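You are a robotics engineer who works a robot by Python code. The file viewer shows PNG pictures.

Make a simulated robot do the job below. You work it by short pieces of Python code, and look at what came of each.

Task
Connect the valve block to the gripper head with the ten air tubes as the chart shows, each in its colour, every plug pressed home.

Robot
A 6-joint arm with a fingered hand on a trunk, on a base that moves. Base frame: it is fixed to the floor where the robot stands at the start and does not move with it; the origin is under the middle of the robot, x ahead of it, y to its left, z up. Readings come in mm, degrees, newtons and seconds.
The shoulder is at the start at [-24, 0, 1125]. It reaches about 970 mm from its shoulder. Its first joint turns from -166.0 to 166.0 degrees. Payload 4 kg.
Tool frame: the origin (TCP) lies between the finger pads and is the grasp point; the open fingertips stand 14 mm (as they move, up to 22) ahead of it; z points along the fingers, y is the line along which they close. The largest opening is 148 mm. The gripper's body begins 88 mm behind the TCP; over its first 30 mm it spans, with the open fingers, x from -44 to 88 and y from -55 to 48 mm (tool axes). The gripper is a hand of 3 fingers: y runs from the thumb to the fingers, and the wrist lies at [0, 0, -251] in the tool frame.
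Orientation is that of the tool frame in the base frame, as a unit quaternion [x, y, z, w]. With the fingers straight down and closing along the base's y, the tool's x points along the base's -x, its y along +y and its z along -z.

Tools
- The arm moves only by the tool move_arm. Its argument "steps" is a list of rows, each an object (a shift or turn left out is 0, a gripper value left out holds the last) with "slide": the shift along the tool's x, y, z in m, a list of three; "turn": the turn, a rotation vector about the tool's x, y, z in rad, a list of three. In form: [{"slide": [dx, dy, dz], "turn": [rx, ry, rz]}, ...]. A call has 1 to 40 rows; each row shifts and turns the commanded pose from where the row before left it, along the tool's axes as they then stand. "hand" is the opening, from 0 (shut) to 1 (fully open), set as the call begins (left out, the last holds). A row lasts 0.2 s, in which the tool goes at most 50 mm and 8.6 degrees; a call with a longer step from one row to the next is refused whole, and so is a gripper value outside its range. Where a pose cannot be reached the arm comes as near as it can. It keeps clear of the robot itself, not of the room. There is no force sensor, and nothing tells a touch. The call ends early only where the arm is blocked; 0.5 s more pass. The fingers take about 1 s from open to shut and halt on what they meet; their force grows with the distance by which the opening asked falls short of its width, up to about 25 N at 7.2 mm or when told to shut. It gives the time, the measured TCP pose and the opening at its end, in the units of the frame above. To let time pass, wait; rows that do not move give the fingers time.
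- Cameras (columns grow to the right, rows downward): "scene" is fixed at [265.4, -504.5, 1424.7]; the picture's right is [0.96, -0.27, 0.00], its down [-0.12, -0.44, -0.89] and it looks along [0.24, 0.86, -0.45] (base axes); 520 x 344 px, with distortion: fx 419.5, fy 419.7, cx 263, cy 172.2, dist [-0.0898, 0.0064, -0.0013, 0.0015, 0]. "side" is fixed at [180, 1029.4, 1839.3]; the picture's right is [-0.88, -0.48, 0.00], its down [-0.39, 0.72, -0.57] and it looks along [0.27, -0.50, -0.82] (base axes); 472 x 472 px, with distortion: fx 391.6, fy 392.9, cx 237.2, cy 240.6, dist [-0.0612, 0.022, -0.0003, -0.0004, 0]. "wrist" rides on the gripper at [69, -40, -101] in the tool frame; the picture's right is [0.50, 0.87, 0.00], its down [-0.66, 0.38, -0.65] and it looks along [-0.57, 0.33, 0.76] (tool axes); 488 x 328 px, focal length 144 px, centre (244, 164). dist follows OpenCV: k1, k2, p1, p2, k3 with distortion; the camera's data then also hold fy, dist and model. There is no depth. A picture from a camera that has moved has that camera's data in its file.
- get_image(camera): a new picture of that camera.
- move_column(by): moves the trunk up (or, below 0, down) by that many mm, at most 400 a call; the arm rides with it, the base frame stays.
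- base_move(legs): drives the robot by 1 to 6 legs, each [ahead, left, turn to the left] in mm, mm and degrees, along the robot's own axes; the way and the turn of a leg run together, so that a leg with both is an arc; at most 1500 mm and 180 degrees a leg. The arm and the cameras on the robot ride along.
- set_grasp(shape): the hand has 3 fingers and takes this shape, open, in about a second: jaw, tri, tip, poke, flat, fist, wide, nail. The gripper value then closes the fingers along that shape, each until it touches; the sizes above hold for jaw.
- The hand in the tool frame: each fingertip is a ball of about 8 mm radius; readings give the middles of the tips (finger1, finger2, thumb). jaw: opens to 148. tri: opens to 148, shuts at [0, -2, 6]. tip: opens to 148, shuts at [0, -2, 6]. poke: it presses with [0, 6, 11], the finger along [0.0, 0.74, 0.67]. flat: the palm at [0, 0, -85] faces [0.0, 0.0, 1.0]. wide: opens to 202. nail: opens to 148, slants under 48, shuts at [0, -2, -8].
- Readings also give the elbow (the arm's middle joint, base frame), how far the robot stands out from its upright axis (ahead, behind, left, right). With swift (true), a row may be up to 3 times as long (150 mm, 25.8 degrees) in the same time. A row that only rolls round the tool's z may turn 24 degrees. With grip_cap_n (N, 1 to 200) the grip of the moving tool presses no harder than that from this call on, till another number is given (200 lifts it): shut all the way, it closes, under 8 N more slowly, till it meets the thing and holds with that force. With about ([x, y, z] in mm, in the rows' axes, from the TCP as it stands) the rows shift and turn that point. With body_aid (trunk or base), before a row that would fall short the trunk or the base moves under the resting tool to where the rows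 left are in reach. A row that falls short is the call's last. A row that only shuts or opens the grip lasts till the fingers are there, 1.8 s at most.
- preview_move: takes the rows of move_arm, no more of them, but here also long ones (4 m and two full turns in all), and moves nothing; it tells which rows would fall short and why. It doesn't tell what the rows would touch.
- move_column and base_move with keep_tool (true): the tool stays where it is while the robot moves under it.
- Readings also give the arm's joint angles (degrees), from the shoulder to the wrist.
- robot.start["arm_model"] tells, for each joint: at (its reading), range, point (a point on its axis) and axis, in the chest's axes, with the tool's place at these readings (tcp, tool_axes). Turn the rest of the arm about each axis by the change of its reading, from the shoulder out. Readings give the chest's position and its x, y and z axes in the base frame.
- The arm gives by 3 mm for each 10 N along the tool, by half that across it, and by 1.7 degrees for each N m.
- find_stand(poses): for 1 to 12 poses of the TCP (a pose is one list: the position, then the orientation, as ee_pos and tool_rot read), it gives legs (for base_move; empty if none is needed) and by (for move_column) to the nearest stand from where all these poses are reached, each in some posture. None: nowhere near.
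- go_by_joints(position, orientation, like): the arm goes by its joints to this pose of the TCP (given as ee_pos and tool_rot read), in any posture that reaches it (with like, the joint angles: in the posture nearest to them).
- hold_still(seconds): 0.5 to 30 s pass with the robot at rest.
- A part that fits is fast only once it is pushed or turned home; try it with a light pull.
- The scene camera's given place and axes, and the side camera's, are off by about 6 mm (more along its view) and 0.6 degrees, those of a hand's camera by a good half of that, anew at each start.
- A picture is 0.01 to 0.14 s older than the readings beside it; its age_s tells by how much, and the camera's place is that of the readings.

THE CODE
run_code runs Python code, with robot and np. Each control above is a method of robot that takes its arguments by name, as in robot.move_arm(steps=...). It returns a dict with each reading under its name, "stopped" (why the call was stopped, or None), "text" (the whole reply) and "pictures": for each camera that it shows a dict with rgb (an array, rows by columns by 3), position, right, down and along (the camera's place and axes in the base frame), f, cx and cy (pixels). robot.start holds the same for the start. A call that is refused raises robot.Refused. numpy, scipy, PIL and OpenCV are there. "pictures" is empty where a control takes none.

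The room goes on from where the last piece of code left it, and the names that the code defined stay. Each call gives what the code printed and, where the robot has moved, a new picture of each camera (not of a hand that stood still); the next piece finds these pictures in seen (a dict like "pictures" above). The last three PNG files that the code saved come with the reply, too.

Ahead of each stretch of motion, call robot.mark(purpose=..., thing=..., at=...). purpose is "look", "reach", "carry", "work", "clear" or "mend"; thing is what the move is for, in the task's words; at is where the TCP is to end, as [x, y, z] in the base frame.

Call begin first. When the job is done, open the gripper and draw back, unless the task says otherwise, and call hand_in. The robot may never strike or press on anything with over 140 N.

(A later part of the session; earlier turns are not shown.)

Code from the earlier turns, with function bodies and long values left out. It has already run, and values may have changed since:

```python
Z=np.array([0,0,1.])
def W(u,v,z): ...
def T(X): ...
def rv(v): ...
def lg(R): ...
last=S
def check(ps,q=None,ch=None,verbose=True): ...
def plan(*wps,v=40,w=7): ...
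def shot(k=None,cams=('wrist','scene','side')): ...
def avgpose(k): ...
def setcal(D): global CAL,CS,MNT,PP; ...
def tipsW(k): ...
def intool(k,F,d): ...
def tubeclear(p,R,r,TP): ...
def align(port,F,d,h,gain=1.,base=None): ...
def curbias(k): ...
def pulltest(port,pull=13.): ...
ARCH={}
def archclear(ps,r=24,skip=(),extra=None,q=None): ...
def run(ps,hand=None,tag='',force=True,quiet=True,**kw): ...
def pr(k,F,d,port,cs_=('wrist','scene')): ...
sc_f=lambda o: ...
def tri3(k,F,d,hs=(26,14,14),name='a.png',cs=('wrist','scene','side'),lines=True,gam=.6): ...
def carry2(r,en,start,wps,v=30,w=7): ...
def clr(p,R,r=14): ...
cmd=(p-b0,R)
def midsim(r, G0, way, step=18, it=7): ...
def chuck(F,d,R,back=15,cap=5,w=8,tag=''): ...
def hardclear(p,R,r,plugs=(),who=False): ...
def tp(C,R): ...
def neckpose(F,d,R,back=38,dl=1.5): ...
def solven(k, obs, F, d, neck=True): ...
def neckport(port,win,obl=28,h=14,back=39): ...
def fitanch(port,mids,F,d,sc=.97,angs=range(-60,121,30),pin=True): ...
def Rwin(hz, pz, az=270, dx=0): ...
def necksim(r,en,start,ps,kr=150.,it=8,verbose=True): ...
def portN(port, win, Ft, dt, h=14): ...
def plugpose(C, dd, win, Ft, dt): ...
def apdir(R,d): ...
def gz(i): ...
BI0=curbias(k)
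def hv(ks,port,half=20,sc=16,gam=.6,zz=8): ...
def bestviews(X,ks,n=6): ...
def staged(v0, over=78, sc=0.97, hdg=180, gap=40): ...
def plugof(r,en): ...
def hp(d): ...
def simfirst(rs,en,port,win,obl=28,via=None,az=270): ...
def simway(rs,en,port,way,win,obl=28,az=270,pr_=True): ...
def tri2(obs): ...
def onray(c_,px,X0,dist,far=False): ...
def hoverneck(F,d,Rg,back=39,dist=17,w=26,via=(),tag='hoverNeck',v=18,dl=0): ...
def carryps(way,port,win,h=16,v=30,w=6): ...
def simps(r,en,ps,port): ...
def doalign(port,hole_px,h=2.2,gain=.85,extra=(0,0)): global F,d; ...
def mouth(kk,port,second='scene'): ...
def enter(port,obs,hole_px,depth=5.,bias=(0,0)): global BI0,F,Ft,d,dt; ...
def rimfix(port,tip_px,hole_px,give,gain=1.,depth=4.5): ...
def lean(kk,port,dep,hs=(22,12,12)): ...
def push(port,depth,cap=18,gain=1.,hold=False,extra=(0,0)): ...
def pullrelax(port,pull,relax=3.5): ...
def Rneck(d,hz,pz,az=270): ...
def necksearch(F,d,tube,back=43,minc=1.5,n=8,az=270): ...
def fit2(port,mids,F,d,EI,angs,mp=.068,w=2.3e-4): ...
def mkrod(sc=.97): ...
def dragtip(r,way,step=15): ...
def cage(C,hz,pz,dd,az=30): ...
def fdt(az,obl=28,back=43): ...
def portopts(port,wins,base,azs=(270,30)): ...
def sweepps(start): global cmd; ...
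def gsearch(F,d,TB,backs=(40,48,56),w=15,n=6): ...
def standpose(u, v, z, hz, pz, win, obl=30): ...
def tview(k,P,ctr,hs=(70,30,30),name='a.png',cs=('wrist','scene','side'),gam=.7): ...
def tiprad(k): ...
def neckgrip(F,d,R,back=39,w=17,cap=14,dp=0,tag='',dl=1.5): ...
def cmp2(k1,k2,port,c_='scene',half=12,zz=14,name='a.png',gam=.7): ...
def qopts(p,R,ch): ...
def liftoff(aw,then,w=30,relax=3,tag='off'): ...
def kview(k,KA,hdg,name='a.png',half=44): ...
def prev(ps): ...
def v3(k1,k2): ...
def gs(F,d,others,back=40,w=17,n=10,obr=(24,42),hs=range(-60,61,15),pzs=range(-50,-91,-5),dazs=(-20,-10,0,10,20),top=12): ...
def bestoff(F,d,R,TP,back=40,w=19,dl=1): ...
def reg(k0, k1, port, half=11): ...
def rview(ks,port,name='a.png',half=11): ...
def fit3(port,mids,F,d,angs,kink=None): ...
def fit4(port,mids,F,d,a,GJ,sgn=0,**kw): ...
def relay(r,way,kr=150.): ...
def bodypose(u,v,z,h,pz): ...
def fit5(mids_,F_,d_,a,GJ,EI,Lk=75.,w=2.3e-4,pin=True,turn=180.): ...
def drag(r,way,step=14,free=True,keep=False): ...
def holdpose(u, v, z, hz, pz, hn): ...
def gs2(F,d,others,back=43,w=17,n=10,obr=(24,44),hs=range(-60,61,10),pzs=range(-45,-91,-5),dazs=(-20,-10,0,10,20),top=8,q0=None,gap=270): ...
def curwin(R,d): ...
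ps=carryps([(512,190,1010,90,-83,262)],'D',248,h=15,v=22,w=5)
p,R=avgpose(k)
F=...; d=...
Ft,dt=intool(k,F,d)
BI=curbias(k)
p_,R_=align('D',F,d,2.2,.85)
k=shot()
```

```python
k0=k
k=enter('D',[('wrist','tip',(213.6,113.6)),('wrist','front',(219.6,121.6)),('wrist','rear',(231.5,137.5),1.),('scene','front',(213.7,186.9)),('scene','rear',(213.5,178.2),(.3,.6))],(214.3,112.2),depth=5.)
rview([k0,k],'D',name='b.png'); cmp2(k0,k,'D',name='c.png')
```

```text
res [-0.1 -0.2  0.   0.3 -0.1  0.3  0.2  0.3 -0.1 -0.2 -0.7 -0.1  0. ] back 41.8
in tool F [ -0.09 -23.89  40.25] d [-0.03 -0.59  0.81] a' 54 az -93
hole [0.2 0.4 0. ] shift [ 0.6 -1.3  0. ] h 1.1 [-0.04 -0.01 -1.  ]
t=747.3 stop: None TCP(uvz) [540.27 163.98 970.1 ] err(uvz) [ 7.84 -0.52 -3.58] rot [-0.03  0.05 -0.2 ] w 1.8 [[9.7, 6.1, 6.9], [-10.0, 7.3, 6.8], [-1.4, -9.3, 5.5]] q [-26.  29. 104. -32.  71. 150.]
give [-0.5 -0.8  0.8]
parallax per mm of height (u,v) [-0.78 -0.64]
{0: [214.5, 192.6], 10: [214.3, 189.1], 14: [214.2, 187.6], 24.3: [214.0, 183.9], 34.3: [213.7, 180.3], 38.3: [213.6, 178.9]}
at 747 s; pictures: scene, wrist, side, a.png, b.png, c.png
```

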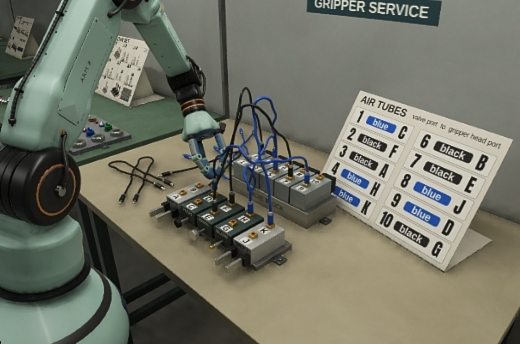

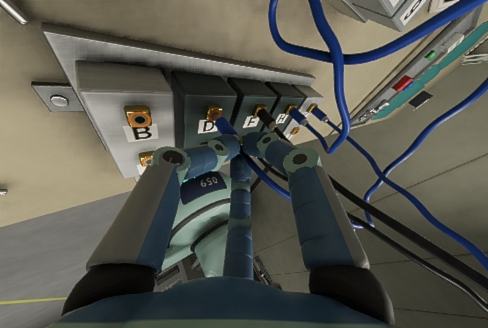

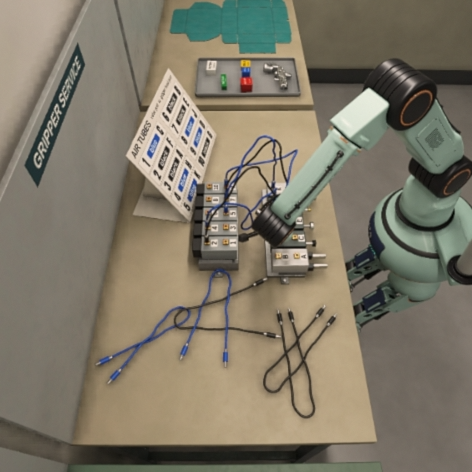

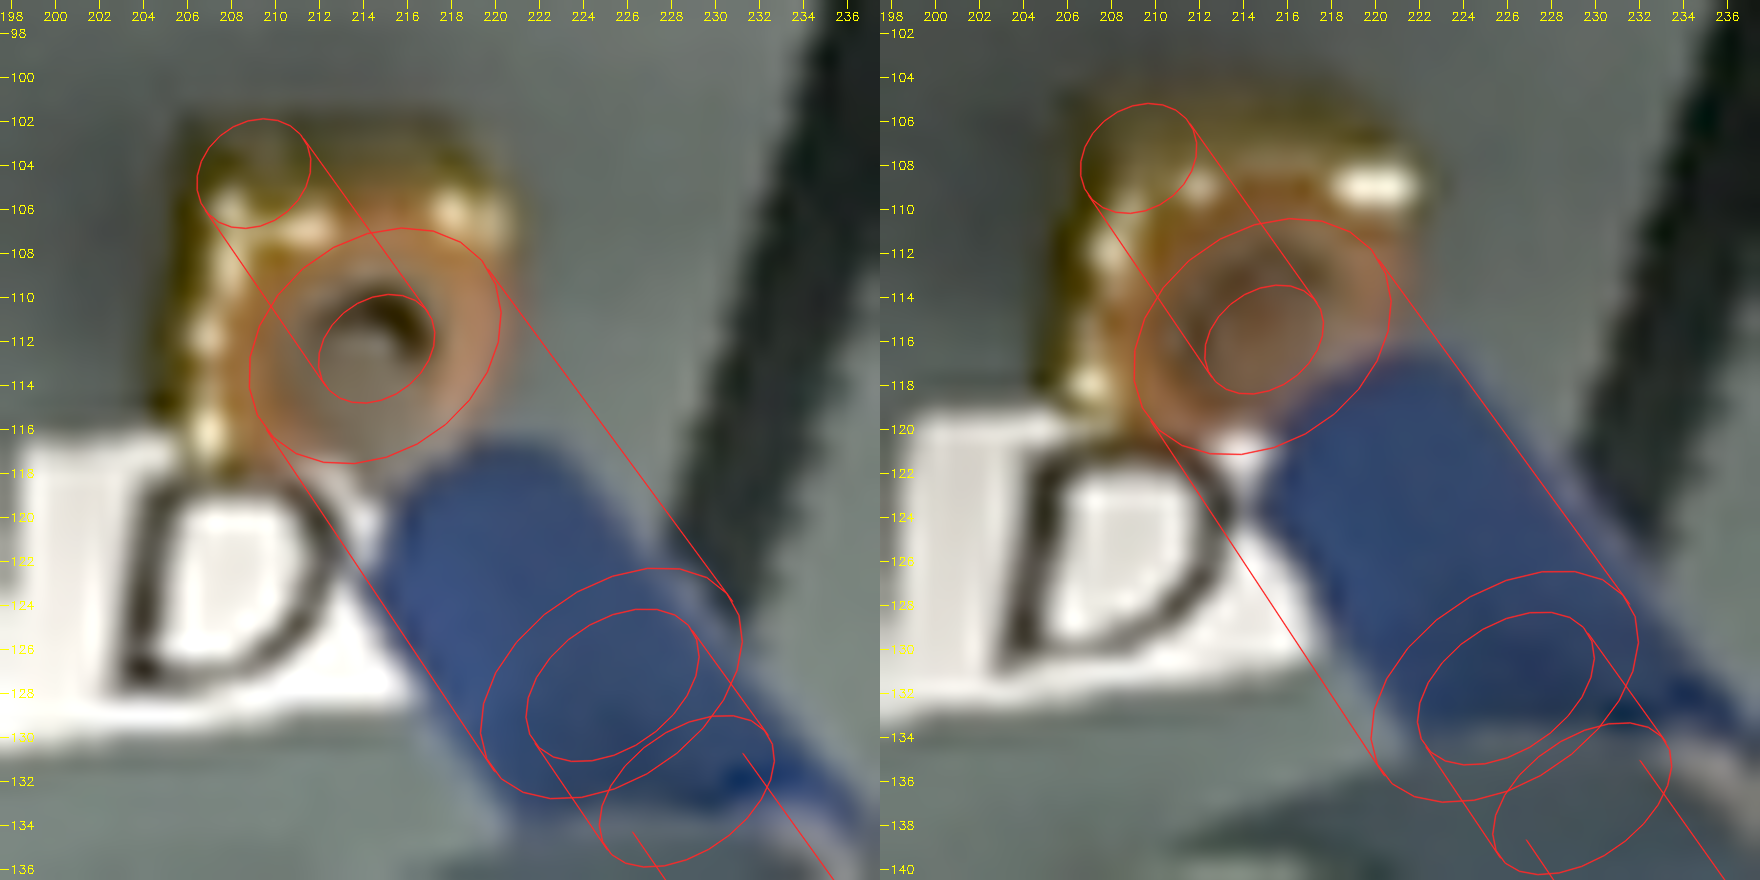

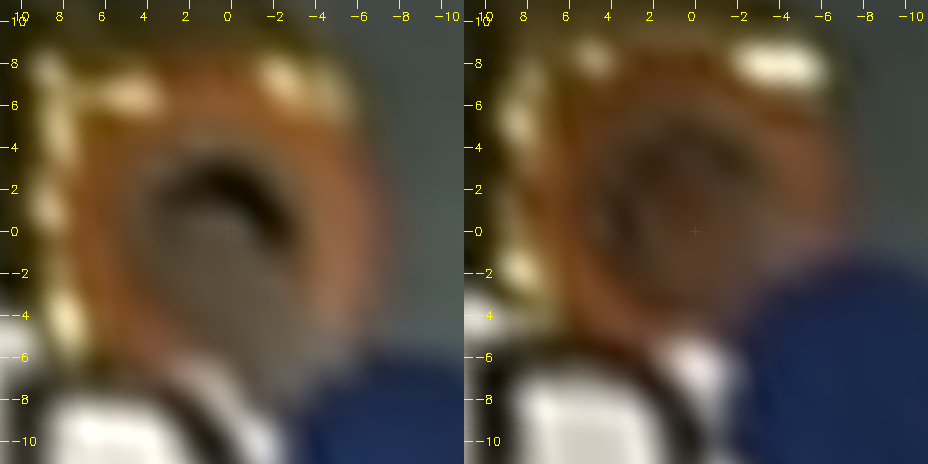

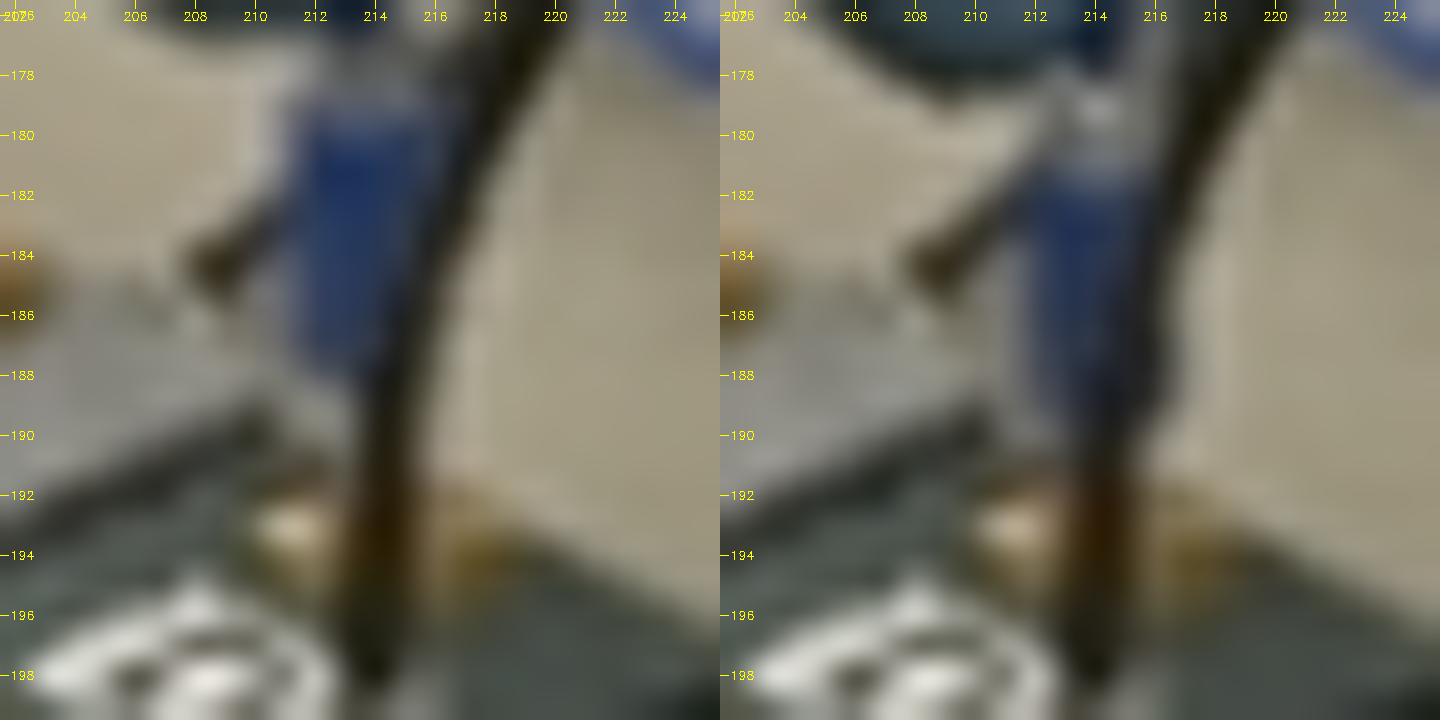

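```python
k0=k; k=push('D',13); cmp2(k0,k,'D',name='c.png')
```

```text
t=748.6 stop: None TCP(uvz) [539.04 166.5  958.  ] err(uvz) [ 6.88  1.87 -2.68] rot [-0.11 -0.03 -0.15] w 2.1 [[9.8, 6.8, 6.9], [-10.0, 7.3, 6.8], [-0.3, -5.6, 3.9]] q [-26.  30. 104. -33.  70. 150.]
give [-1.1  1.4  1.9] [[9.8, 6.8, 6.9], [-10.0, 7.3, 6.8], [-0.3, -5.6, 3.9]] tips [-0.4  1.3 41.4]
{0: [214.5, 192.6], 10: [214.3, 189.1], 14: [214.2, 187.6], 24.3: [214.0, 183.9], 34.3: [213.7, 180.3], 38.3: [213.6, 178.9]}
at 749 s; pictures: scene, wrist, side, a.png, c.png
```

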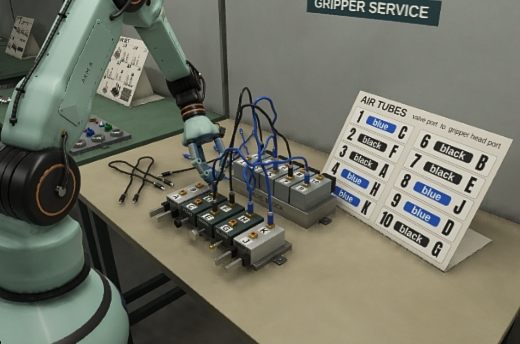

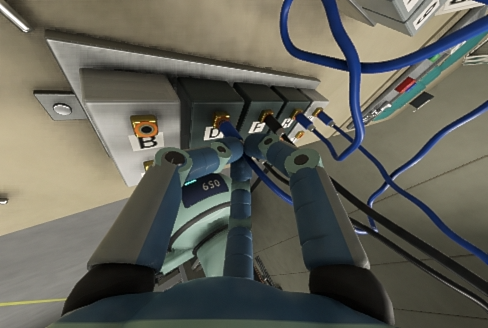

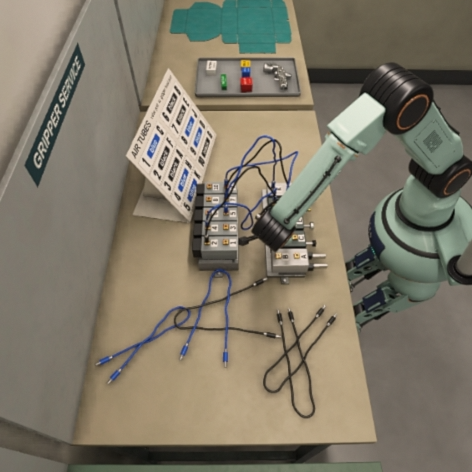

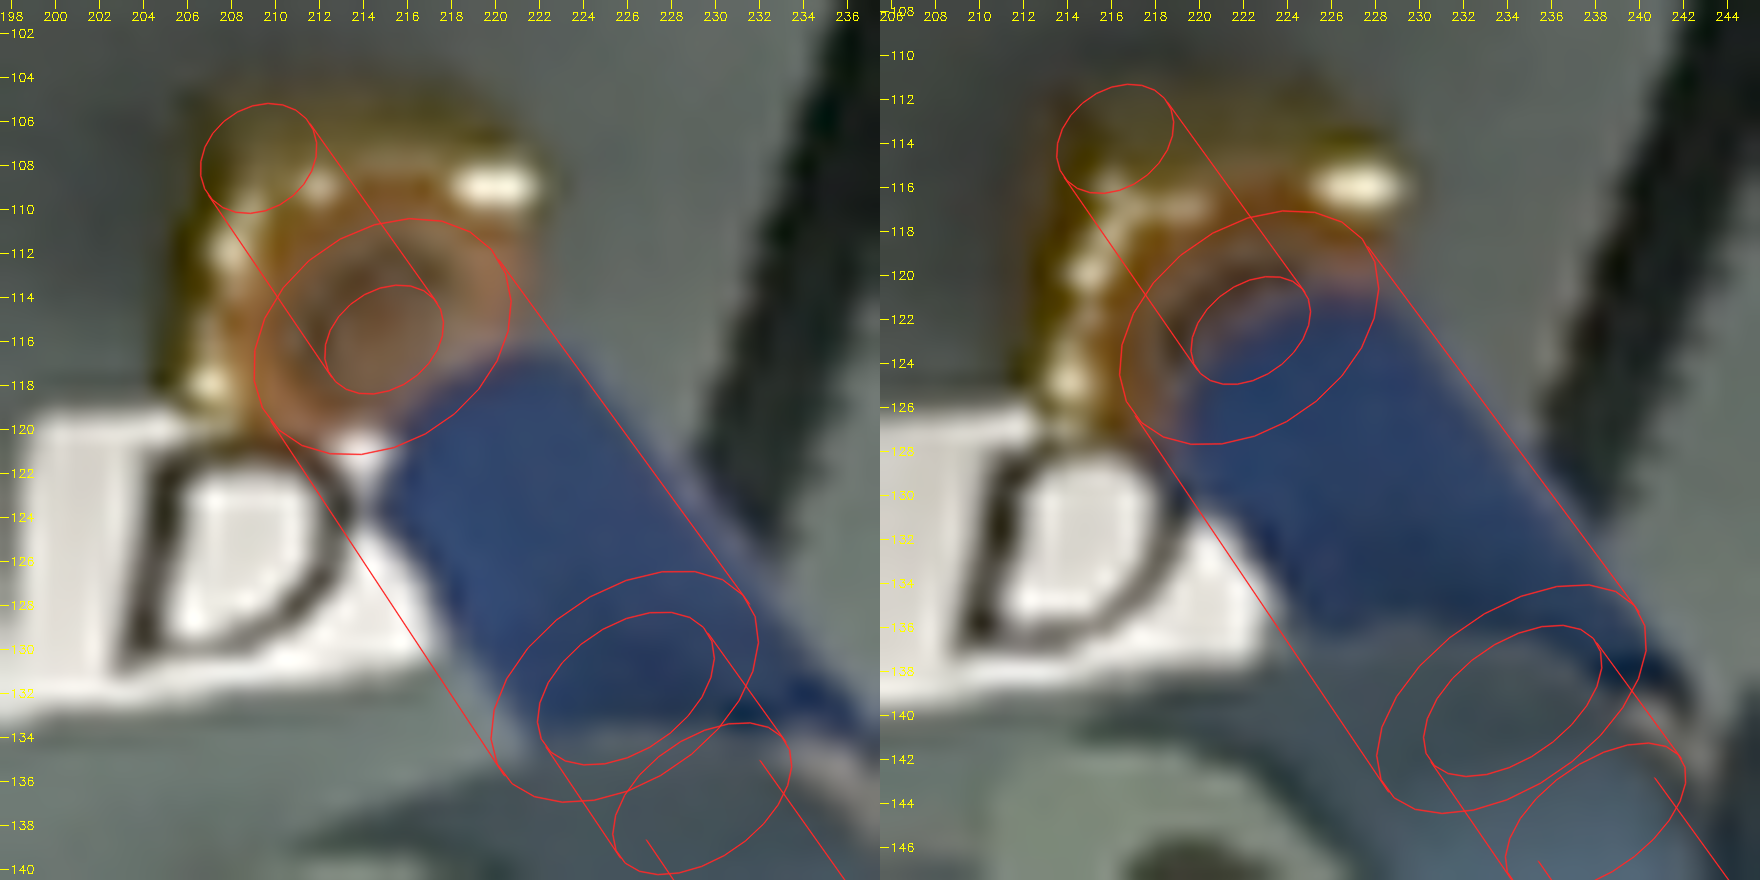

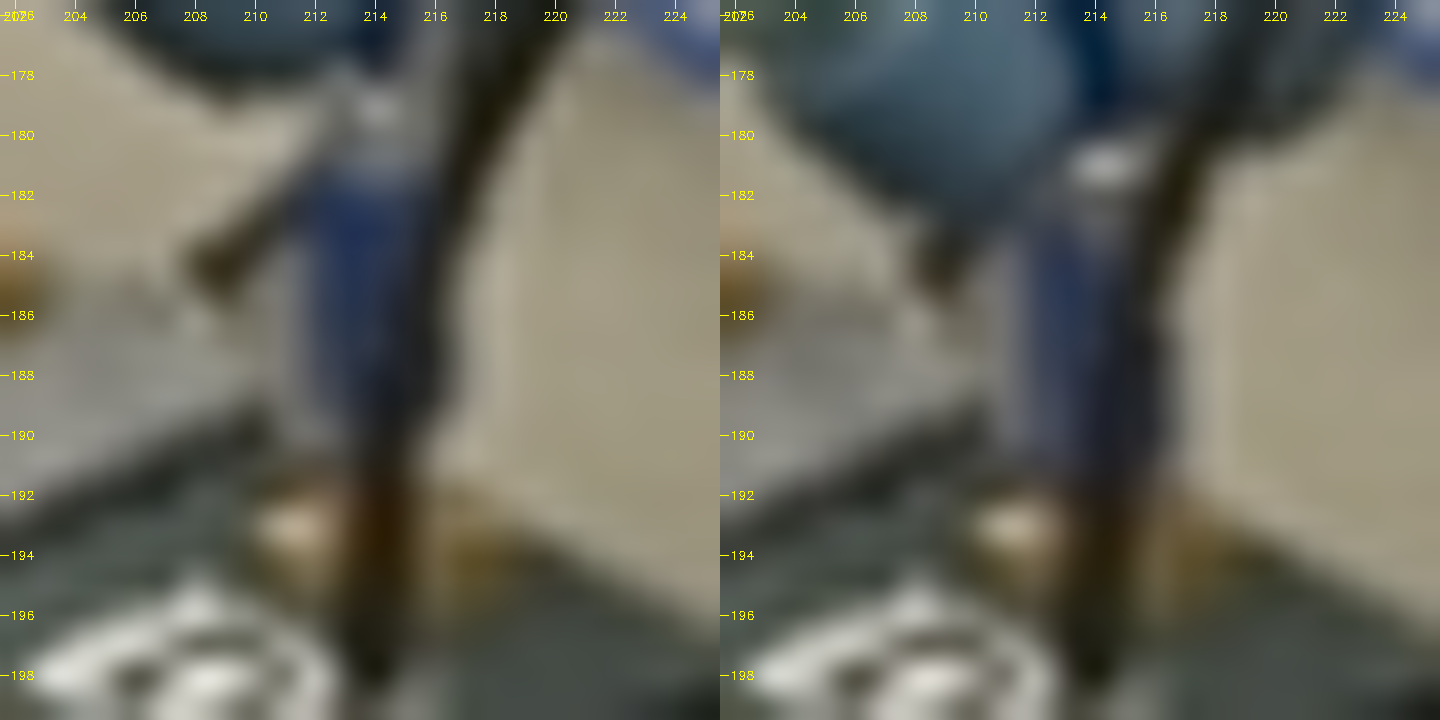

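```python
k0=k; k=push('D',11,hold=True); cmp2(k0,k,'D',name='c.png')
```

```text
t=749.9 stop: None TCP(uvz) [540.22 167.79 950.4 ] err(uvz) [7.66 4.45 0.72] rot [-0.01 -0.19 -0.12] w 2.7 [[11.7, 7.7, 7.9], [-9.6, 5.4, 7.2], [-0.1, 0.6, -0.8]] q [-26.  31. 104. -33.  68. 151.]
give [-0.7  4.4  5. ] [[11.7, 7.7, 7.9], [-9.6, 5.4, 7.2], [-0.1, 0.6, -0.8]] tips [ 1.   2.1 35.5]
{0: [214.5, 192.6], 10: [214.3, 189.1], 14: [214.2, 187.6], 24.3: [214.0, 183.9], 34.3: [213.7, 180.3], 38.3: [213.6, 178.9]}
at 750 s; pictures: scene, wrist, side, a.png, c.png
```

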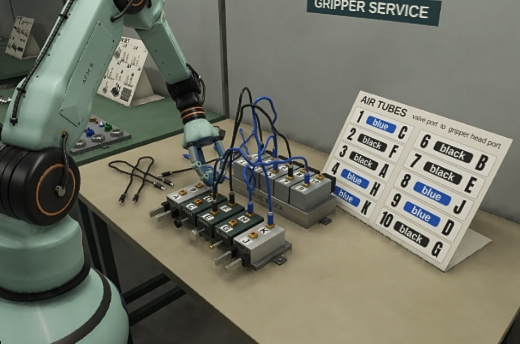

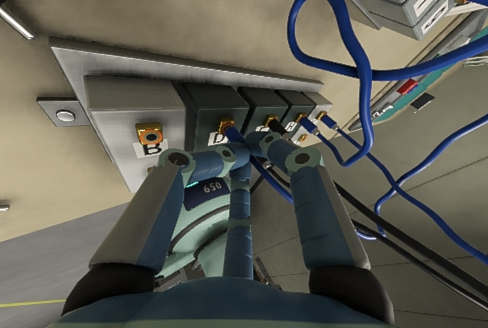

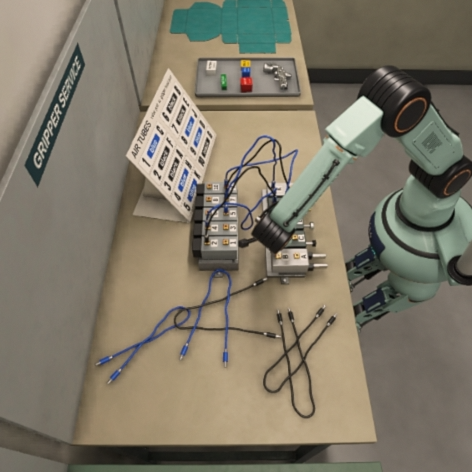

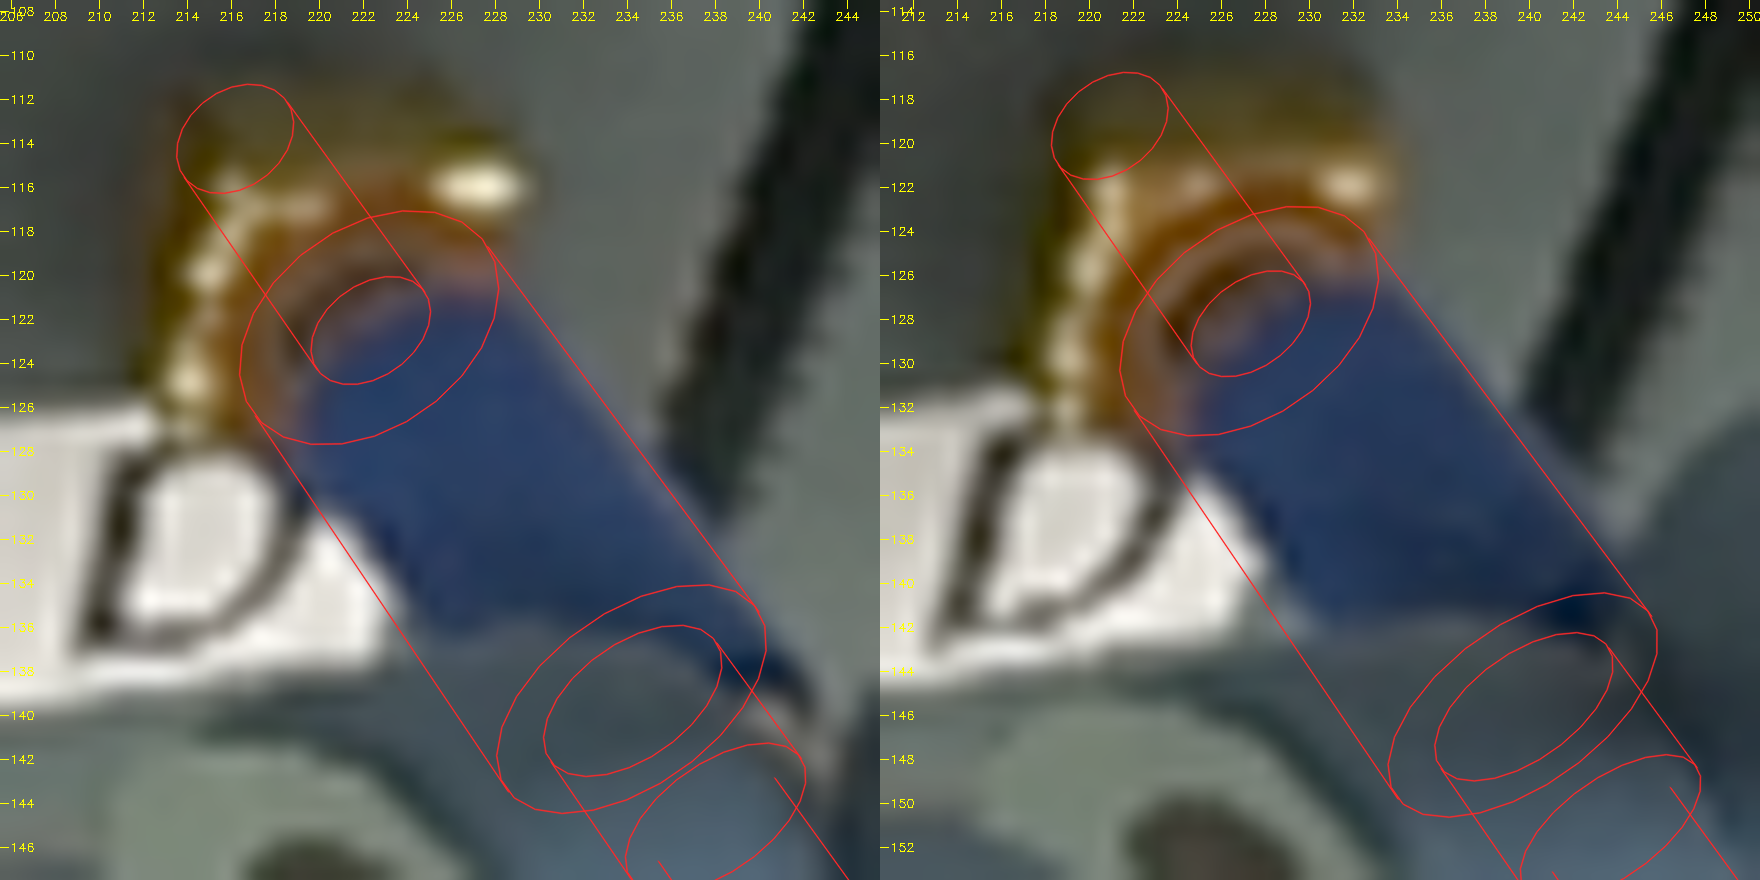

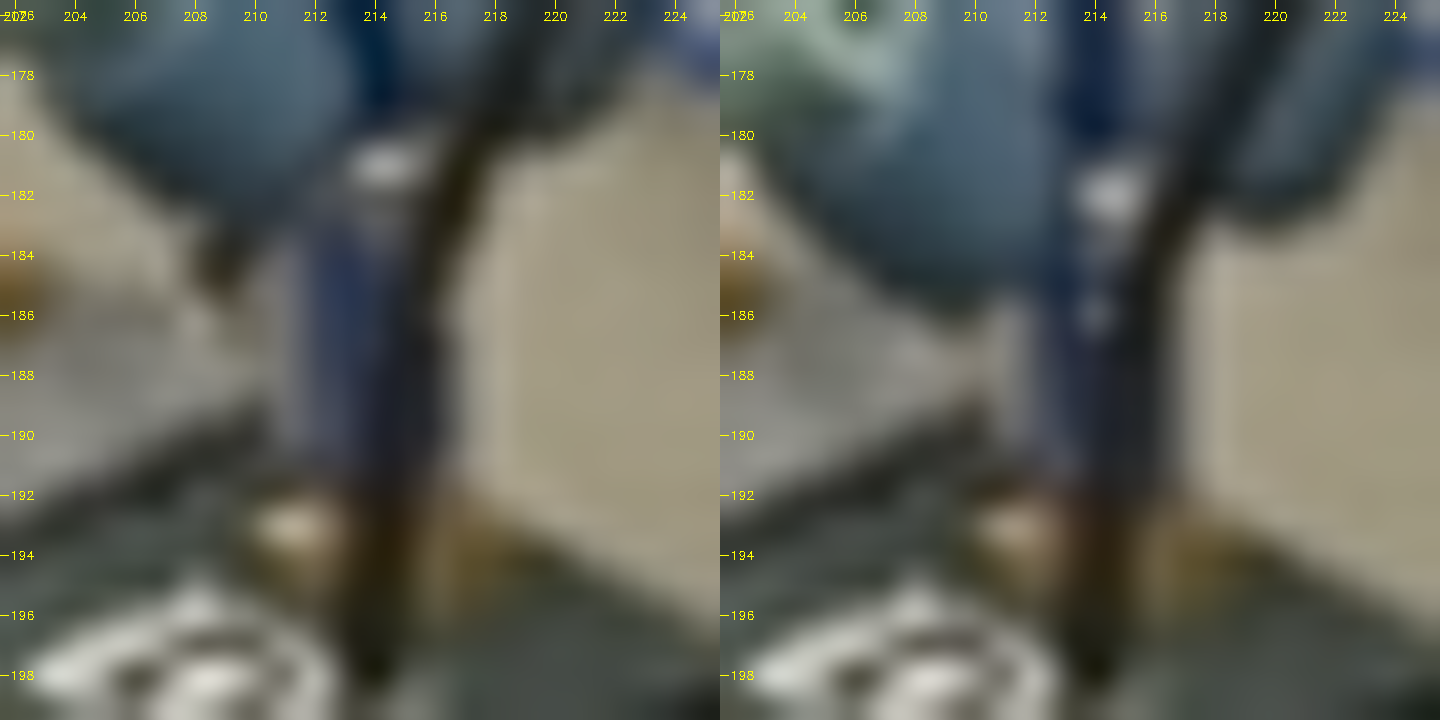

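```python
p,R=cmd; hz_,pz_=hp(R[:,2]); ax=np.cross(R[:,2],-Z); ax/=np.linalg.norm(ax); R5=rv(ax*np.radians(17))@R; print(hp(R[:,2]),hp(R5[:,2]))
G5=PP['D']+Z*46+W(0,-.5,0); p5=G5-R5@np.array([0,0,6.5])-BI0
print(T(p5-p).round(1),{n:int(tubeclear(p5+BI0,R5,12,v)) for n,v in ARCH.items()})
ps=plan((p+W(0,3,8),R),(p5,R5),v=5,w=4); check(ps)
robot.mark(purpose='work',thing='press the plug into port D',at=[float(x) for x in p5])
k0=k; k=run(ps,hand=7/148,tag='steepD'); print(last['fingertips'],(T(tipsW(k).mean(0))-T(PP['D'])).round(1),T(curbias(k)-BI0).round(1))
hv([k0,k],'D',sc=22); cmp2(k0,k,'D',name='c.png')
```

```text
(256, -53) (256, -70)
[-2.1 -2.5 20.6] {'5K': 105, '4H': 29, '2F': 34, '7E': 54}
rows 9 ik True margin 21 maxdq 3 min|j5| 54 clear 29 head:fing q [-20.  19. 114. -24.  54. 140.]
t=752.1 stop: None TCP(uvz) [538.09 161.53 966.4 ] err(uvz) [ 7.62  0.73 -3.88] rot [-0.    0.05  0.05] w 6.6 [[10.3, 4.8, 6.2], [-11.0, 5.2, 5.2], [0.2, -11.2, 6.3]] q [-20.  20. 112. -24.  54. 139.]
[[10.3, 4.8, 6.2], [-11.0, 5.2, 5.2], [0.2, -11.2, 6.3]] [-0.5  0.1 46.9] [-0.5 -0.   0.5]
{0: [214.5, 192.6], 10: [214.3, 189.1], 14: [214.2, 187.6], 24.3: [214.0, 183.9], 34.3: [213.7, 180.3], 38.3: [213.6, 178.9]}
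at 752 s; pictures: scene, wrist, side, a.png, c.png
```

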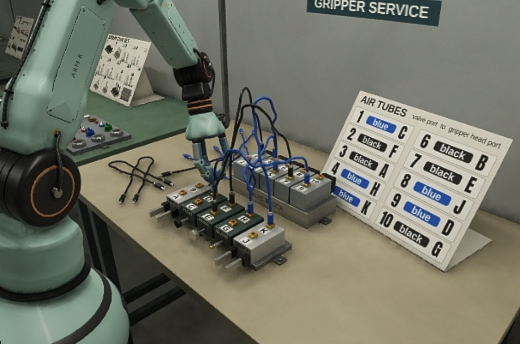

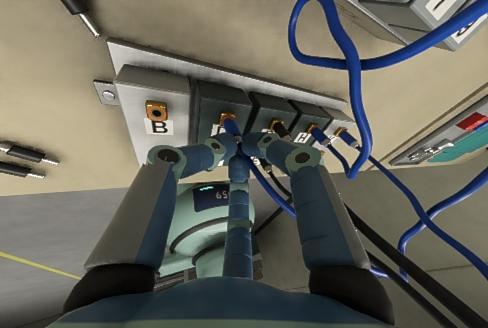

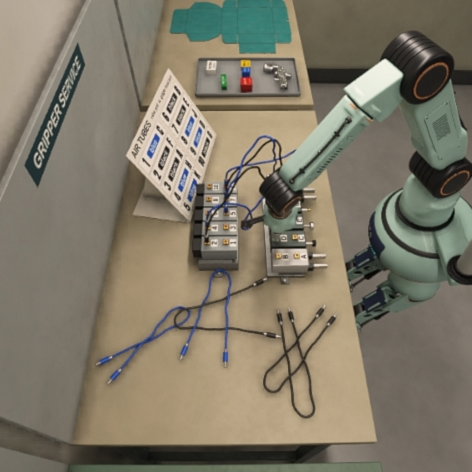

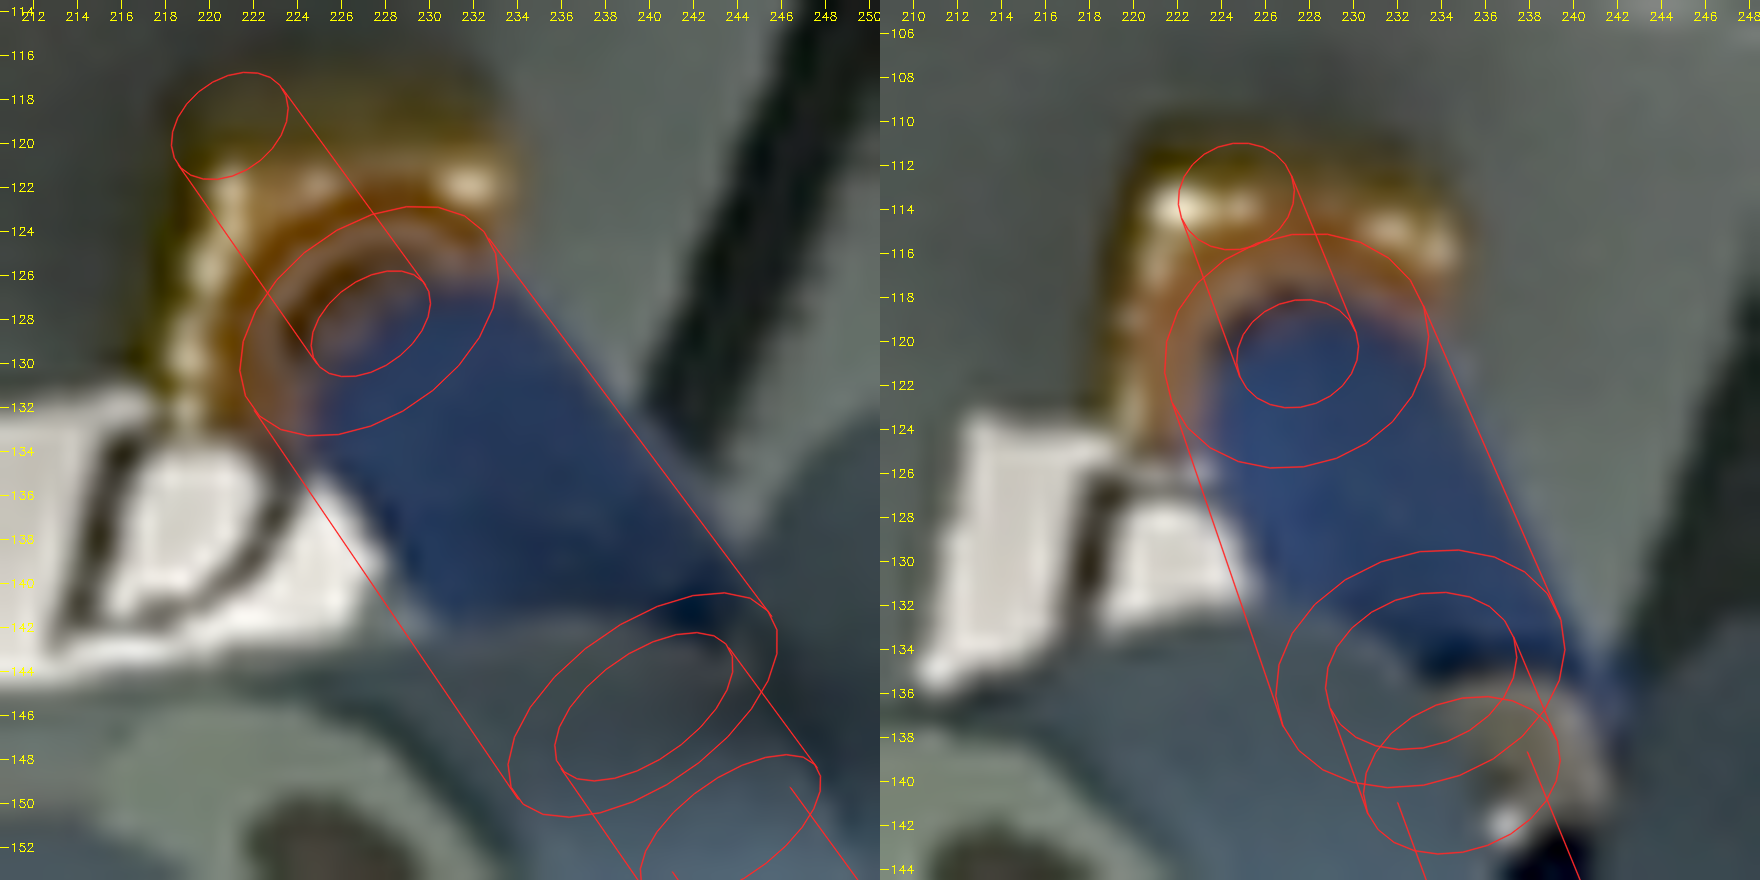

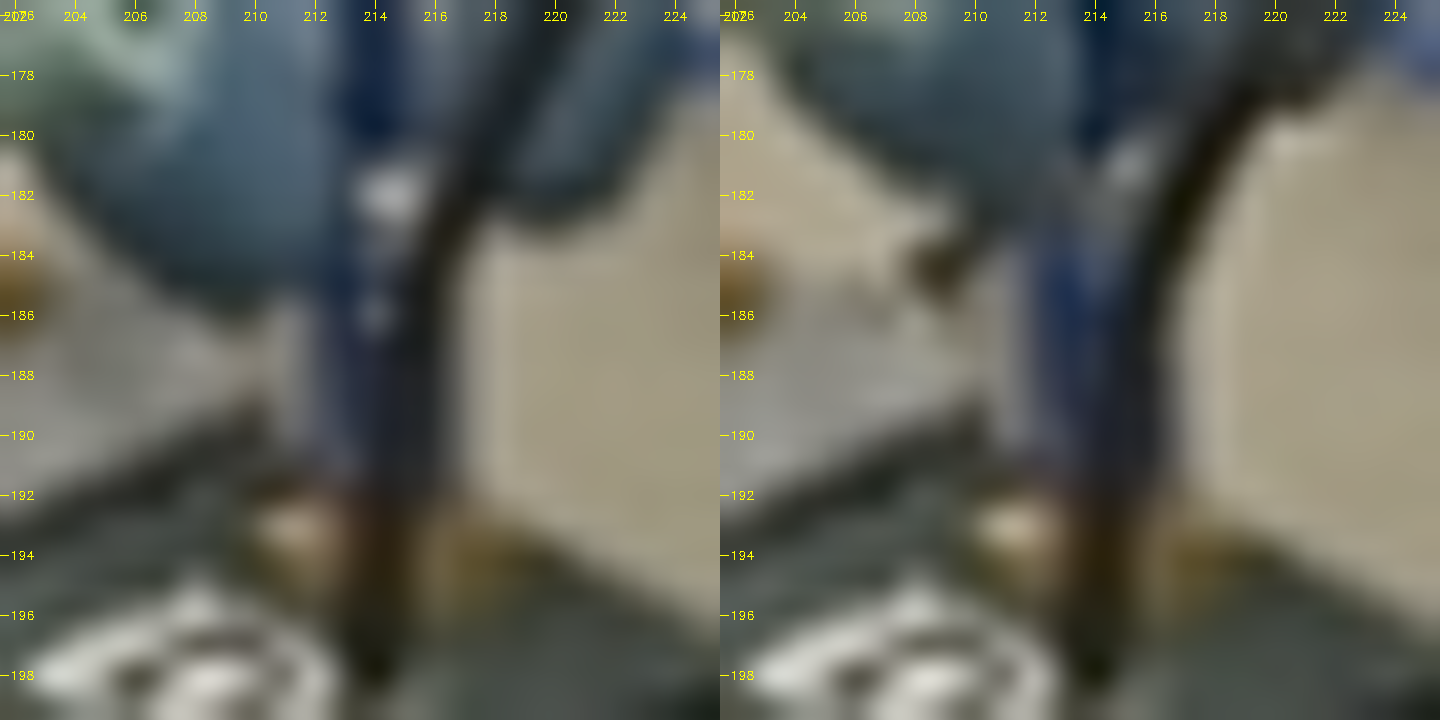

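```python
p,R=cmd; BI0=curbias(k)
k=run([(p-Z*3,R),(p-Z*5,R)],hand=0,tag='shutD',grip_cap_n=18); print(last['fingertips'],(T(tipsW(k).mean(0))-T(PP['D'])).round(1),T(curbias(k)-BI0).round(1))
k0=k; k=push('D',14,gain=0,hold=True,extra=(0,.5)); cmp2(k0,k,'D',name='c.png')
```

```text
t=753.0 stop: None TCP(uvz) [538.5  163.48 963.7 ] err(uvz) [ 8.03  2.68 -1.58] rot [0.11 0.02 0.17] w 0.0 [[7.6, 4.4, 5.3], [-7.6, 5.1, 6.9], [0.2, -5.2, 6.6]] q [-20.  21. 112. -24.  54. 140.]
[[7.6, 4.4, 5.3], [-7.6, 5.1, 6.9], [0.2, -5.2, 6.6]] [-0.9  0.  44.7] [-0.2  1.8  2.6]
t=754.7 stop: None TCP(uvz) [539.11 164.98 954.4 ] err(uvz) [8.64 3.67 3.12] rot [-0.08 -0.16  0.09] w 0.0 [[8.6, 6.9, 6.6], [-6.9, 4.5, 6.3], [0.0, -2.2, 4.7]] q [-20.  22. 112. -24.  53. 140.]
give [1.1 2.5 7.3] [[8.6, 6.9, 6.6], [-6.9, 4.5, 6.3], [0.0, -2.2, 4.7]] tips [ 0.6 -0.2 36.4]
{0: [214.5, 192.6], 10: [214.3, 189.1], 14: [214.2, 187.6], 24.3: [214.0, 183.9], 34.3: [213.7, 180.3], 38.3: [213.6, 178.9]}
at 755 s; pictures: scene, wrist, side, a.png, c.png
```

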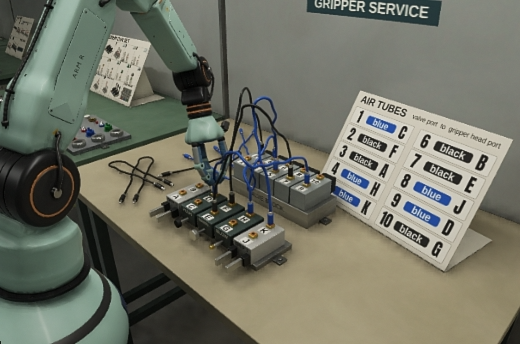

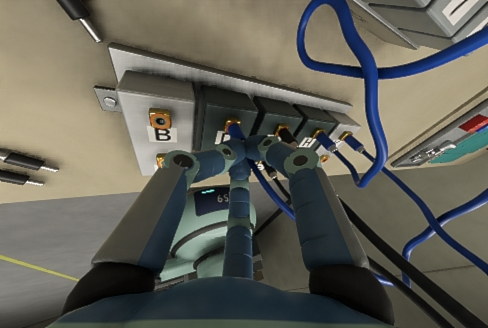

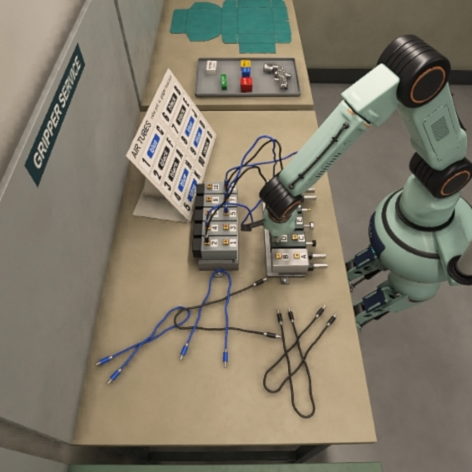

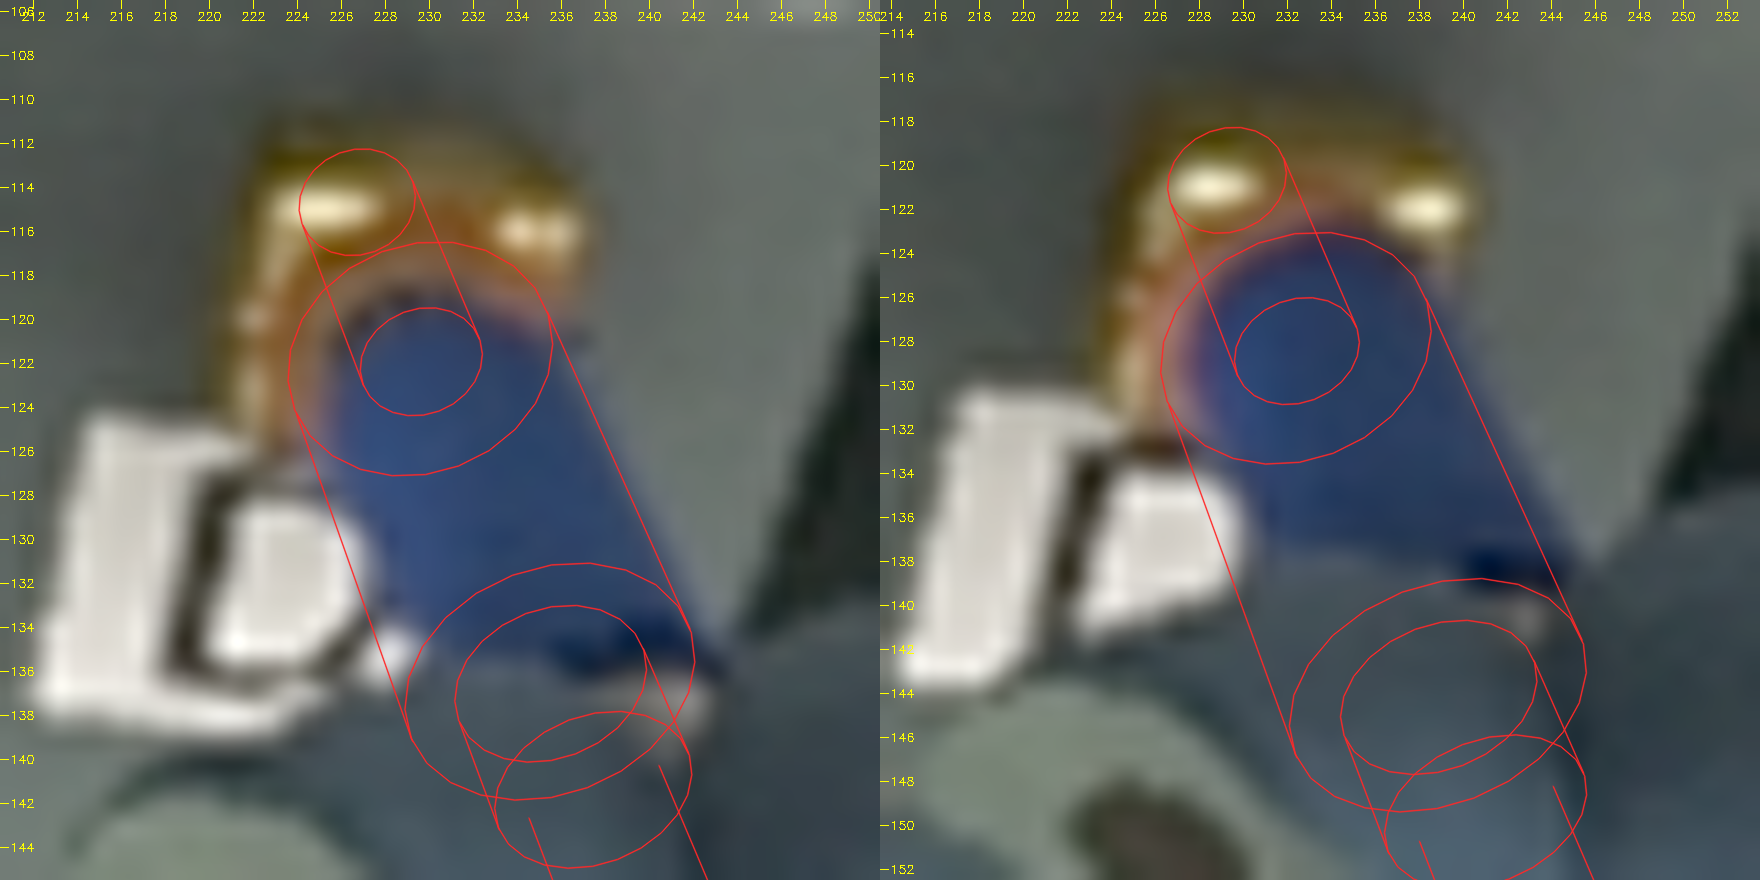

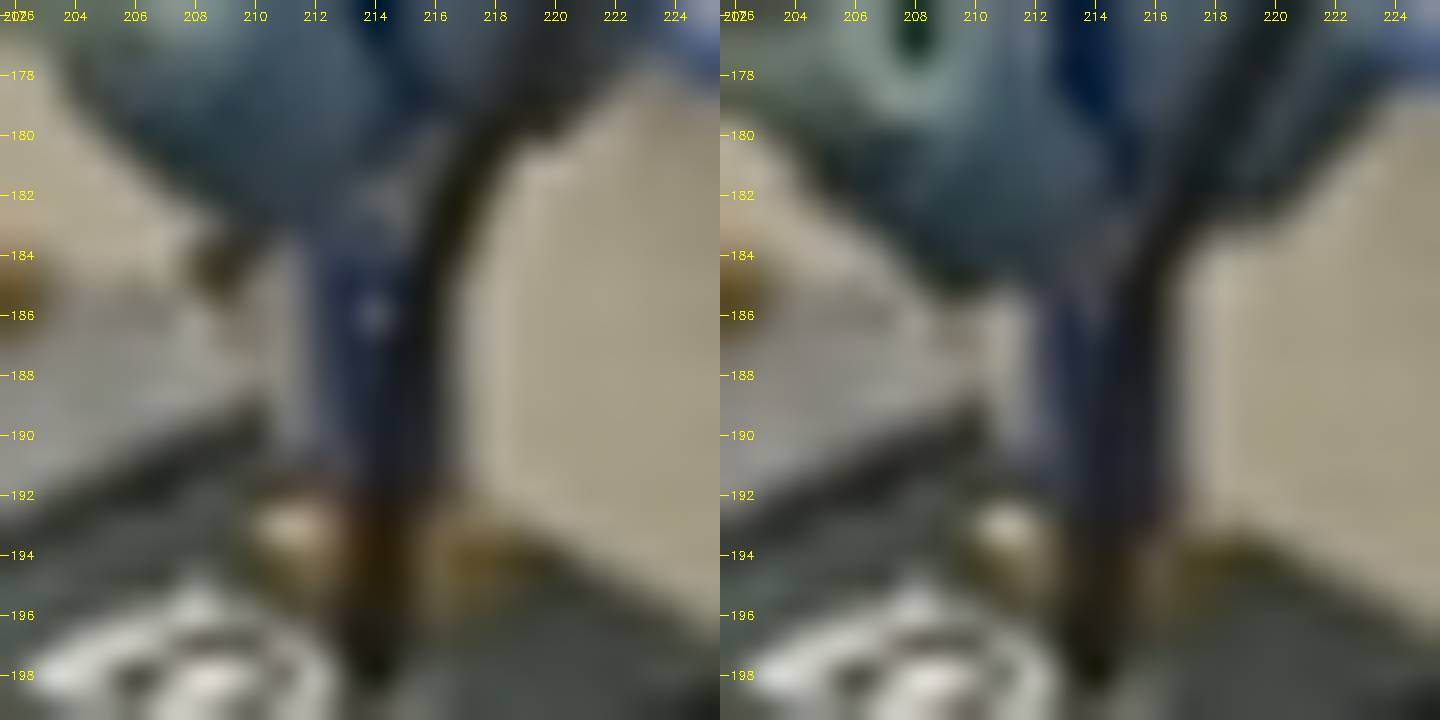

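```python
k=push('D',2.5,gain=0,hold=True); k0=k; g_=T(curbias(k)-BI0)[2]
k=pulltest('D',g_+5.5); print(last['fingertips'],(T(tipsW(k).mean(0))-T(PP['D'])).round(1)); hv([k0,k],'D',sc=22)
```

```text
t=755.4 stop: None TCP(uvz) [538.88 164.99 953.9 ] err(uvz) [8.42 3.68 5.12] rot [-0.08 -0.16  0.09] w 0.0 [[6.3, 8.7, 6.1], [-8.6, 3.7, 6.7], [0.0, -2.2, 4.7]] q [-20.  22. 112. -24.  53. 141.]
give [0.7 2.6 9.2] [[6.3, 8.7, 6.1], [-8.6, 3.7, 6.7], [0.0, -2.2, 4.7]] tips [-1.2 -0.1 35.9]
t=756.7 stop: None TCP(uvz) [537.99 162.17 960.7 ] err(uvz) [ 7.52  0.86 -2.74] rot [0.1  0.   0.05] w 0.0 [[7.5, 4.9, 5.8], [-7.2, 2.4, 6.4], [0.2, -4.4, 5.3]] q [-20.  21. 112. -24.  54. 140.]
pull give [0.  0.  1.2]
[[7.5, 4.9, 5.8], [-7.2, 2.4, 6.4], [0.2, -4.4, 5.3]] [-0.4 -0.7 41.8]
at 757 s; pictures: scene, wrist, side, a.png
```

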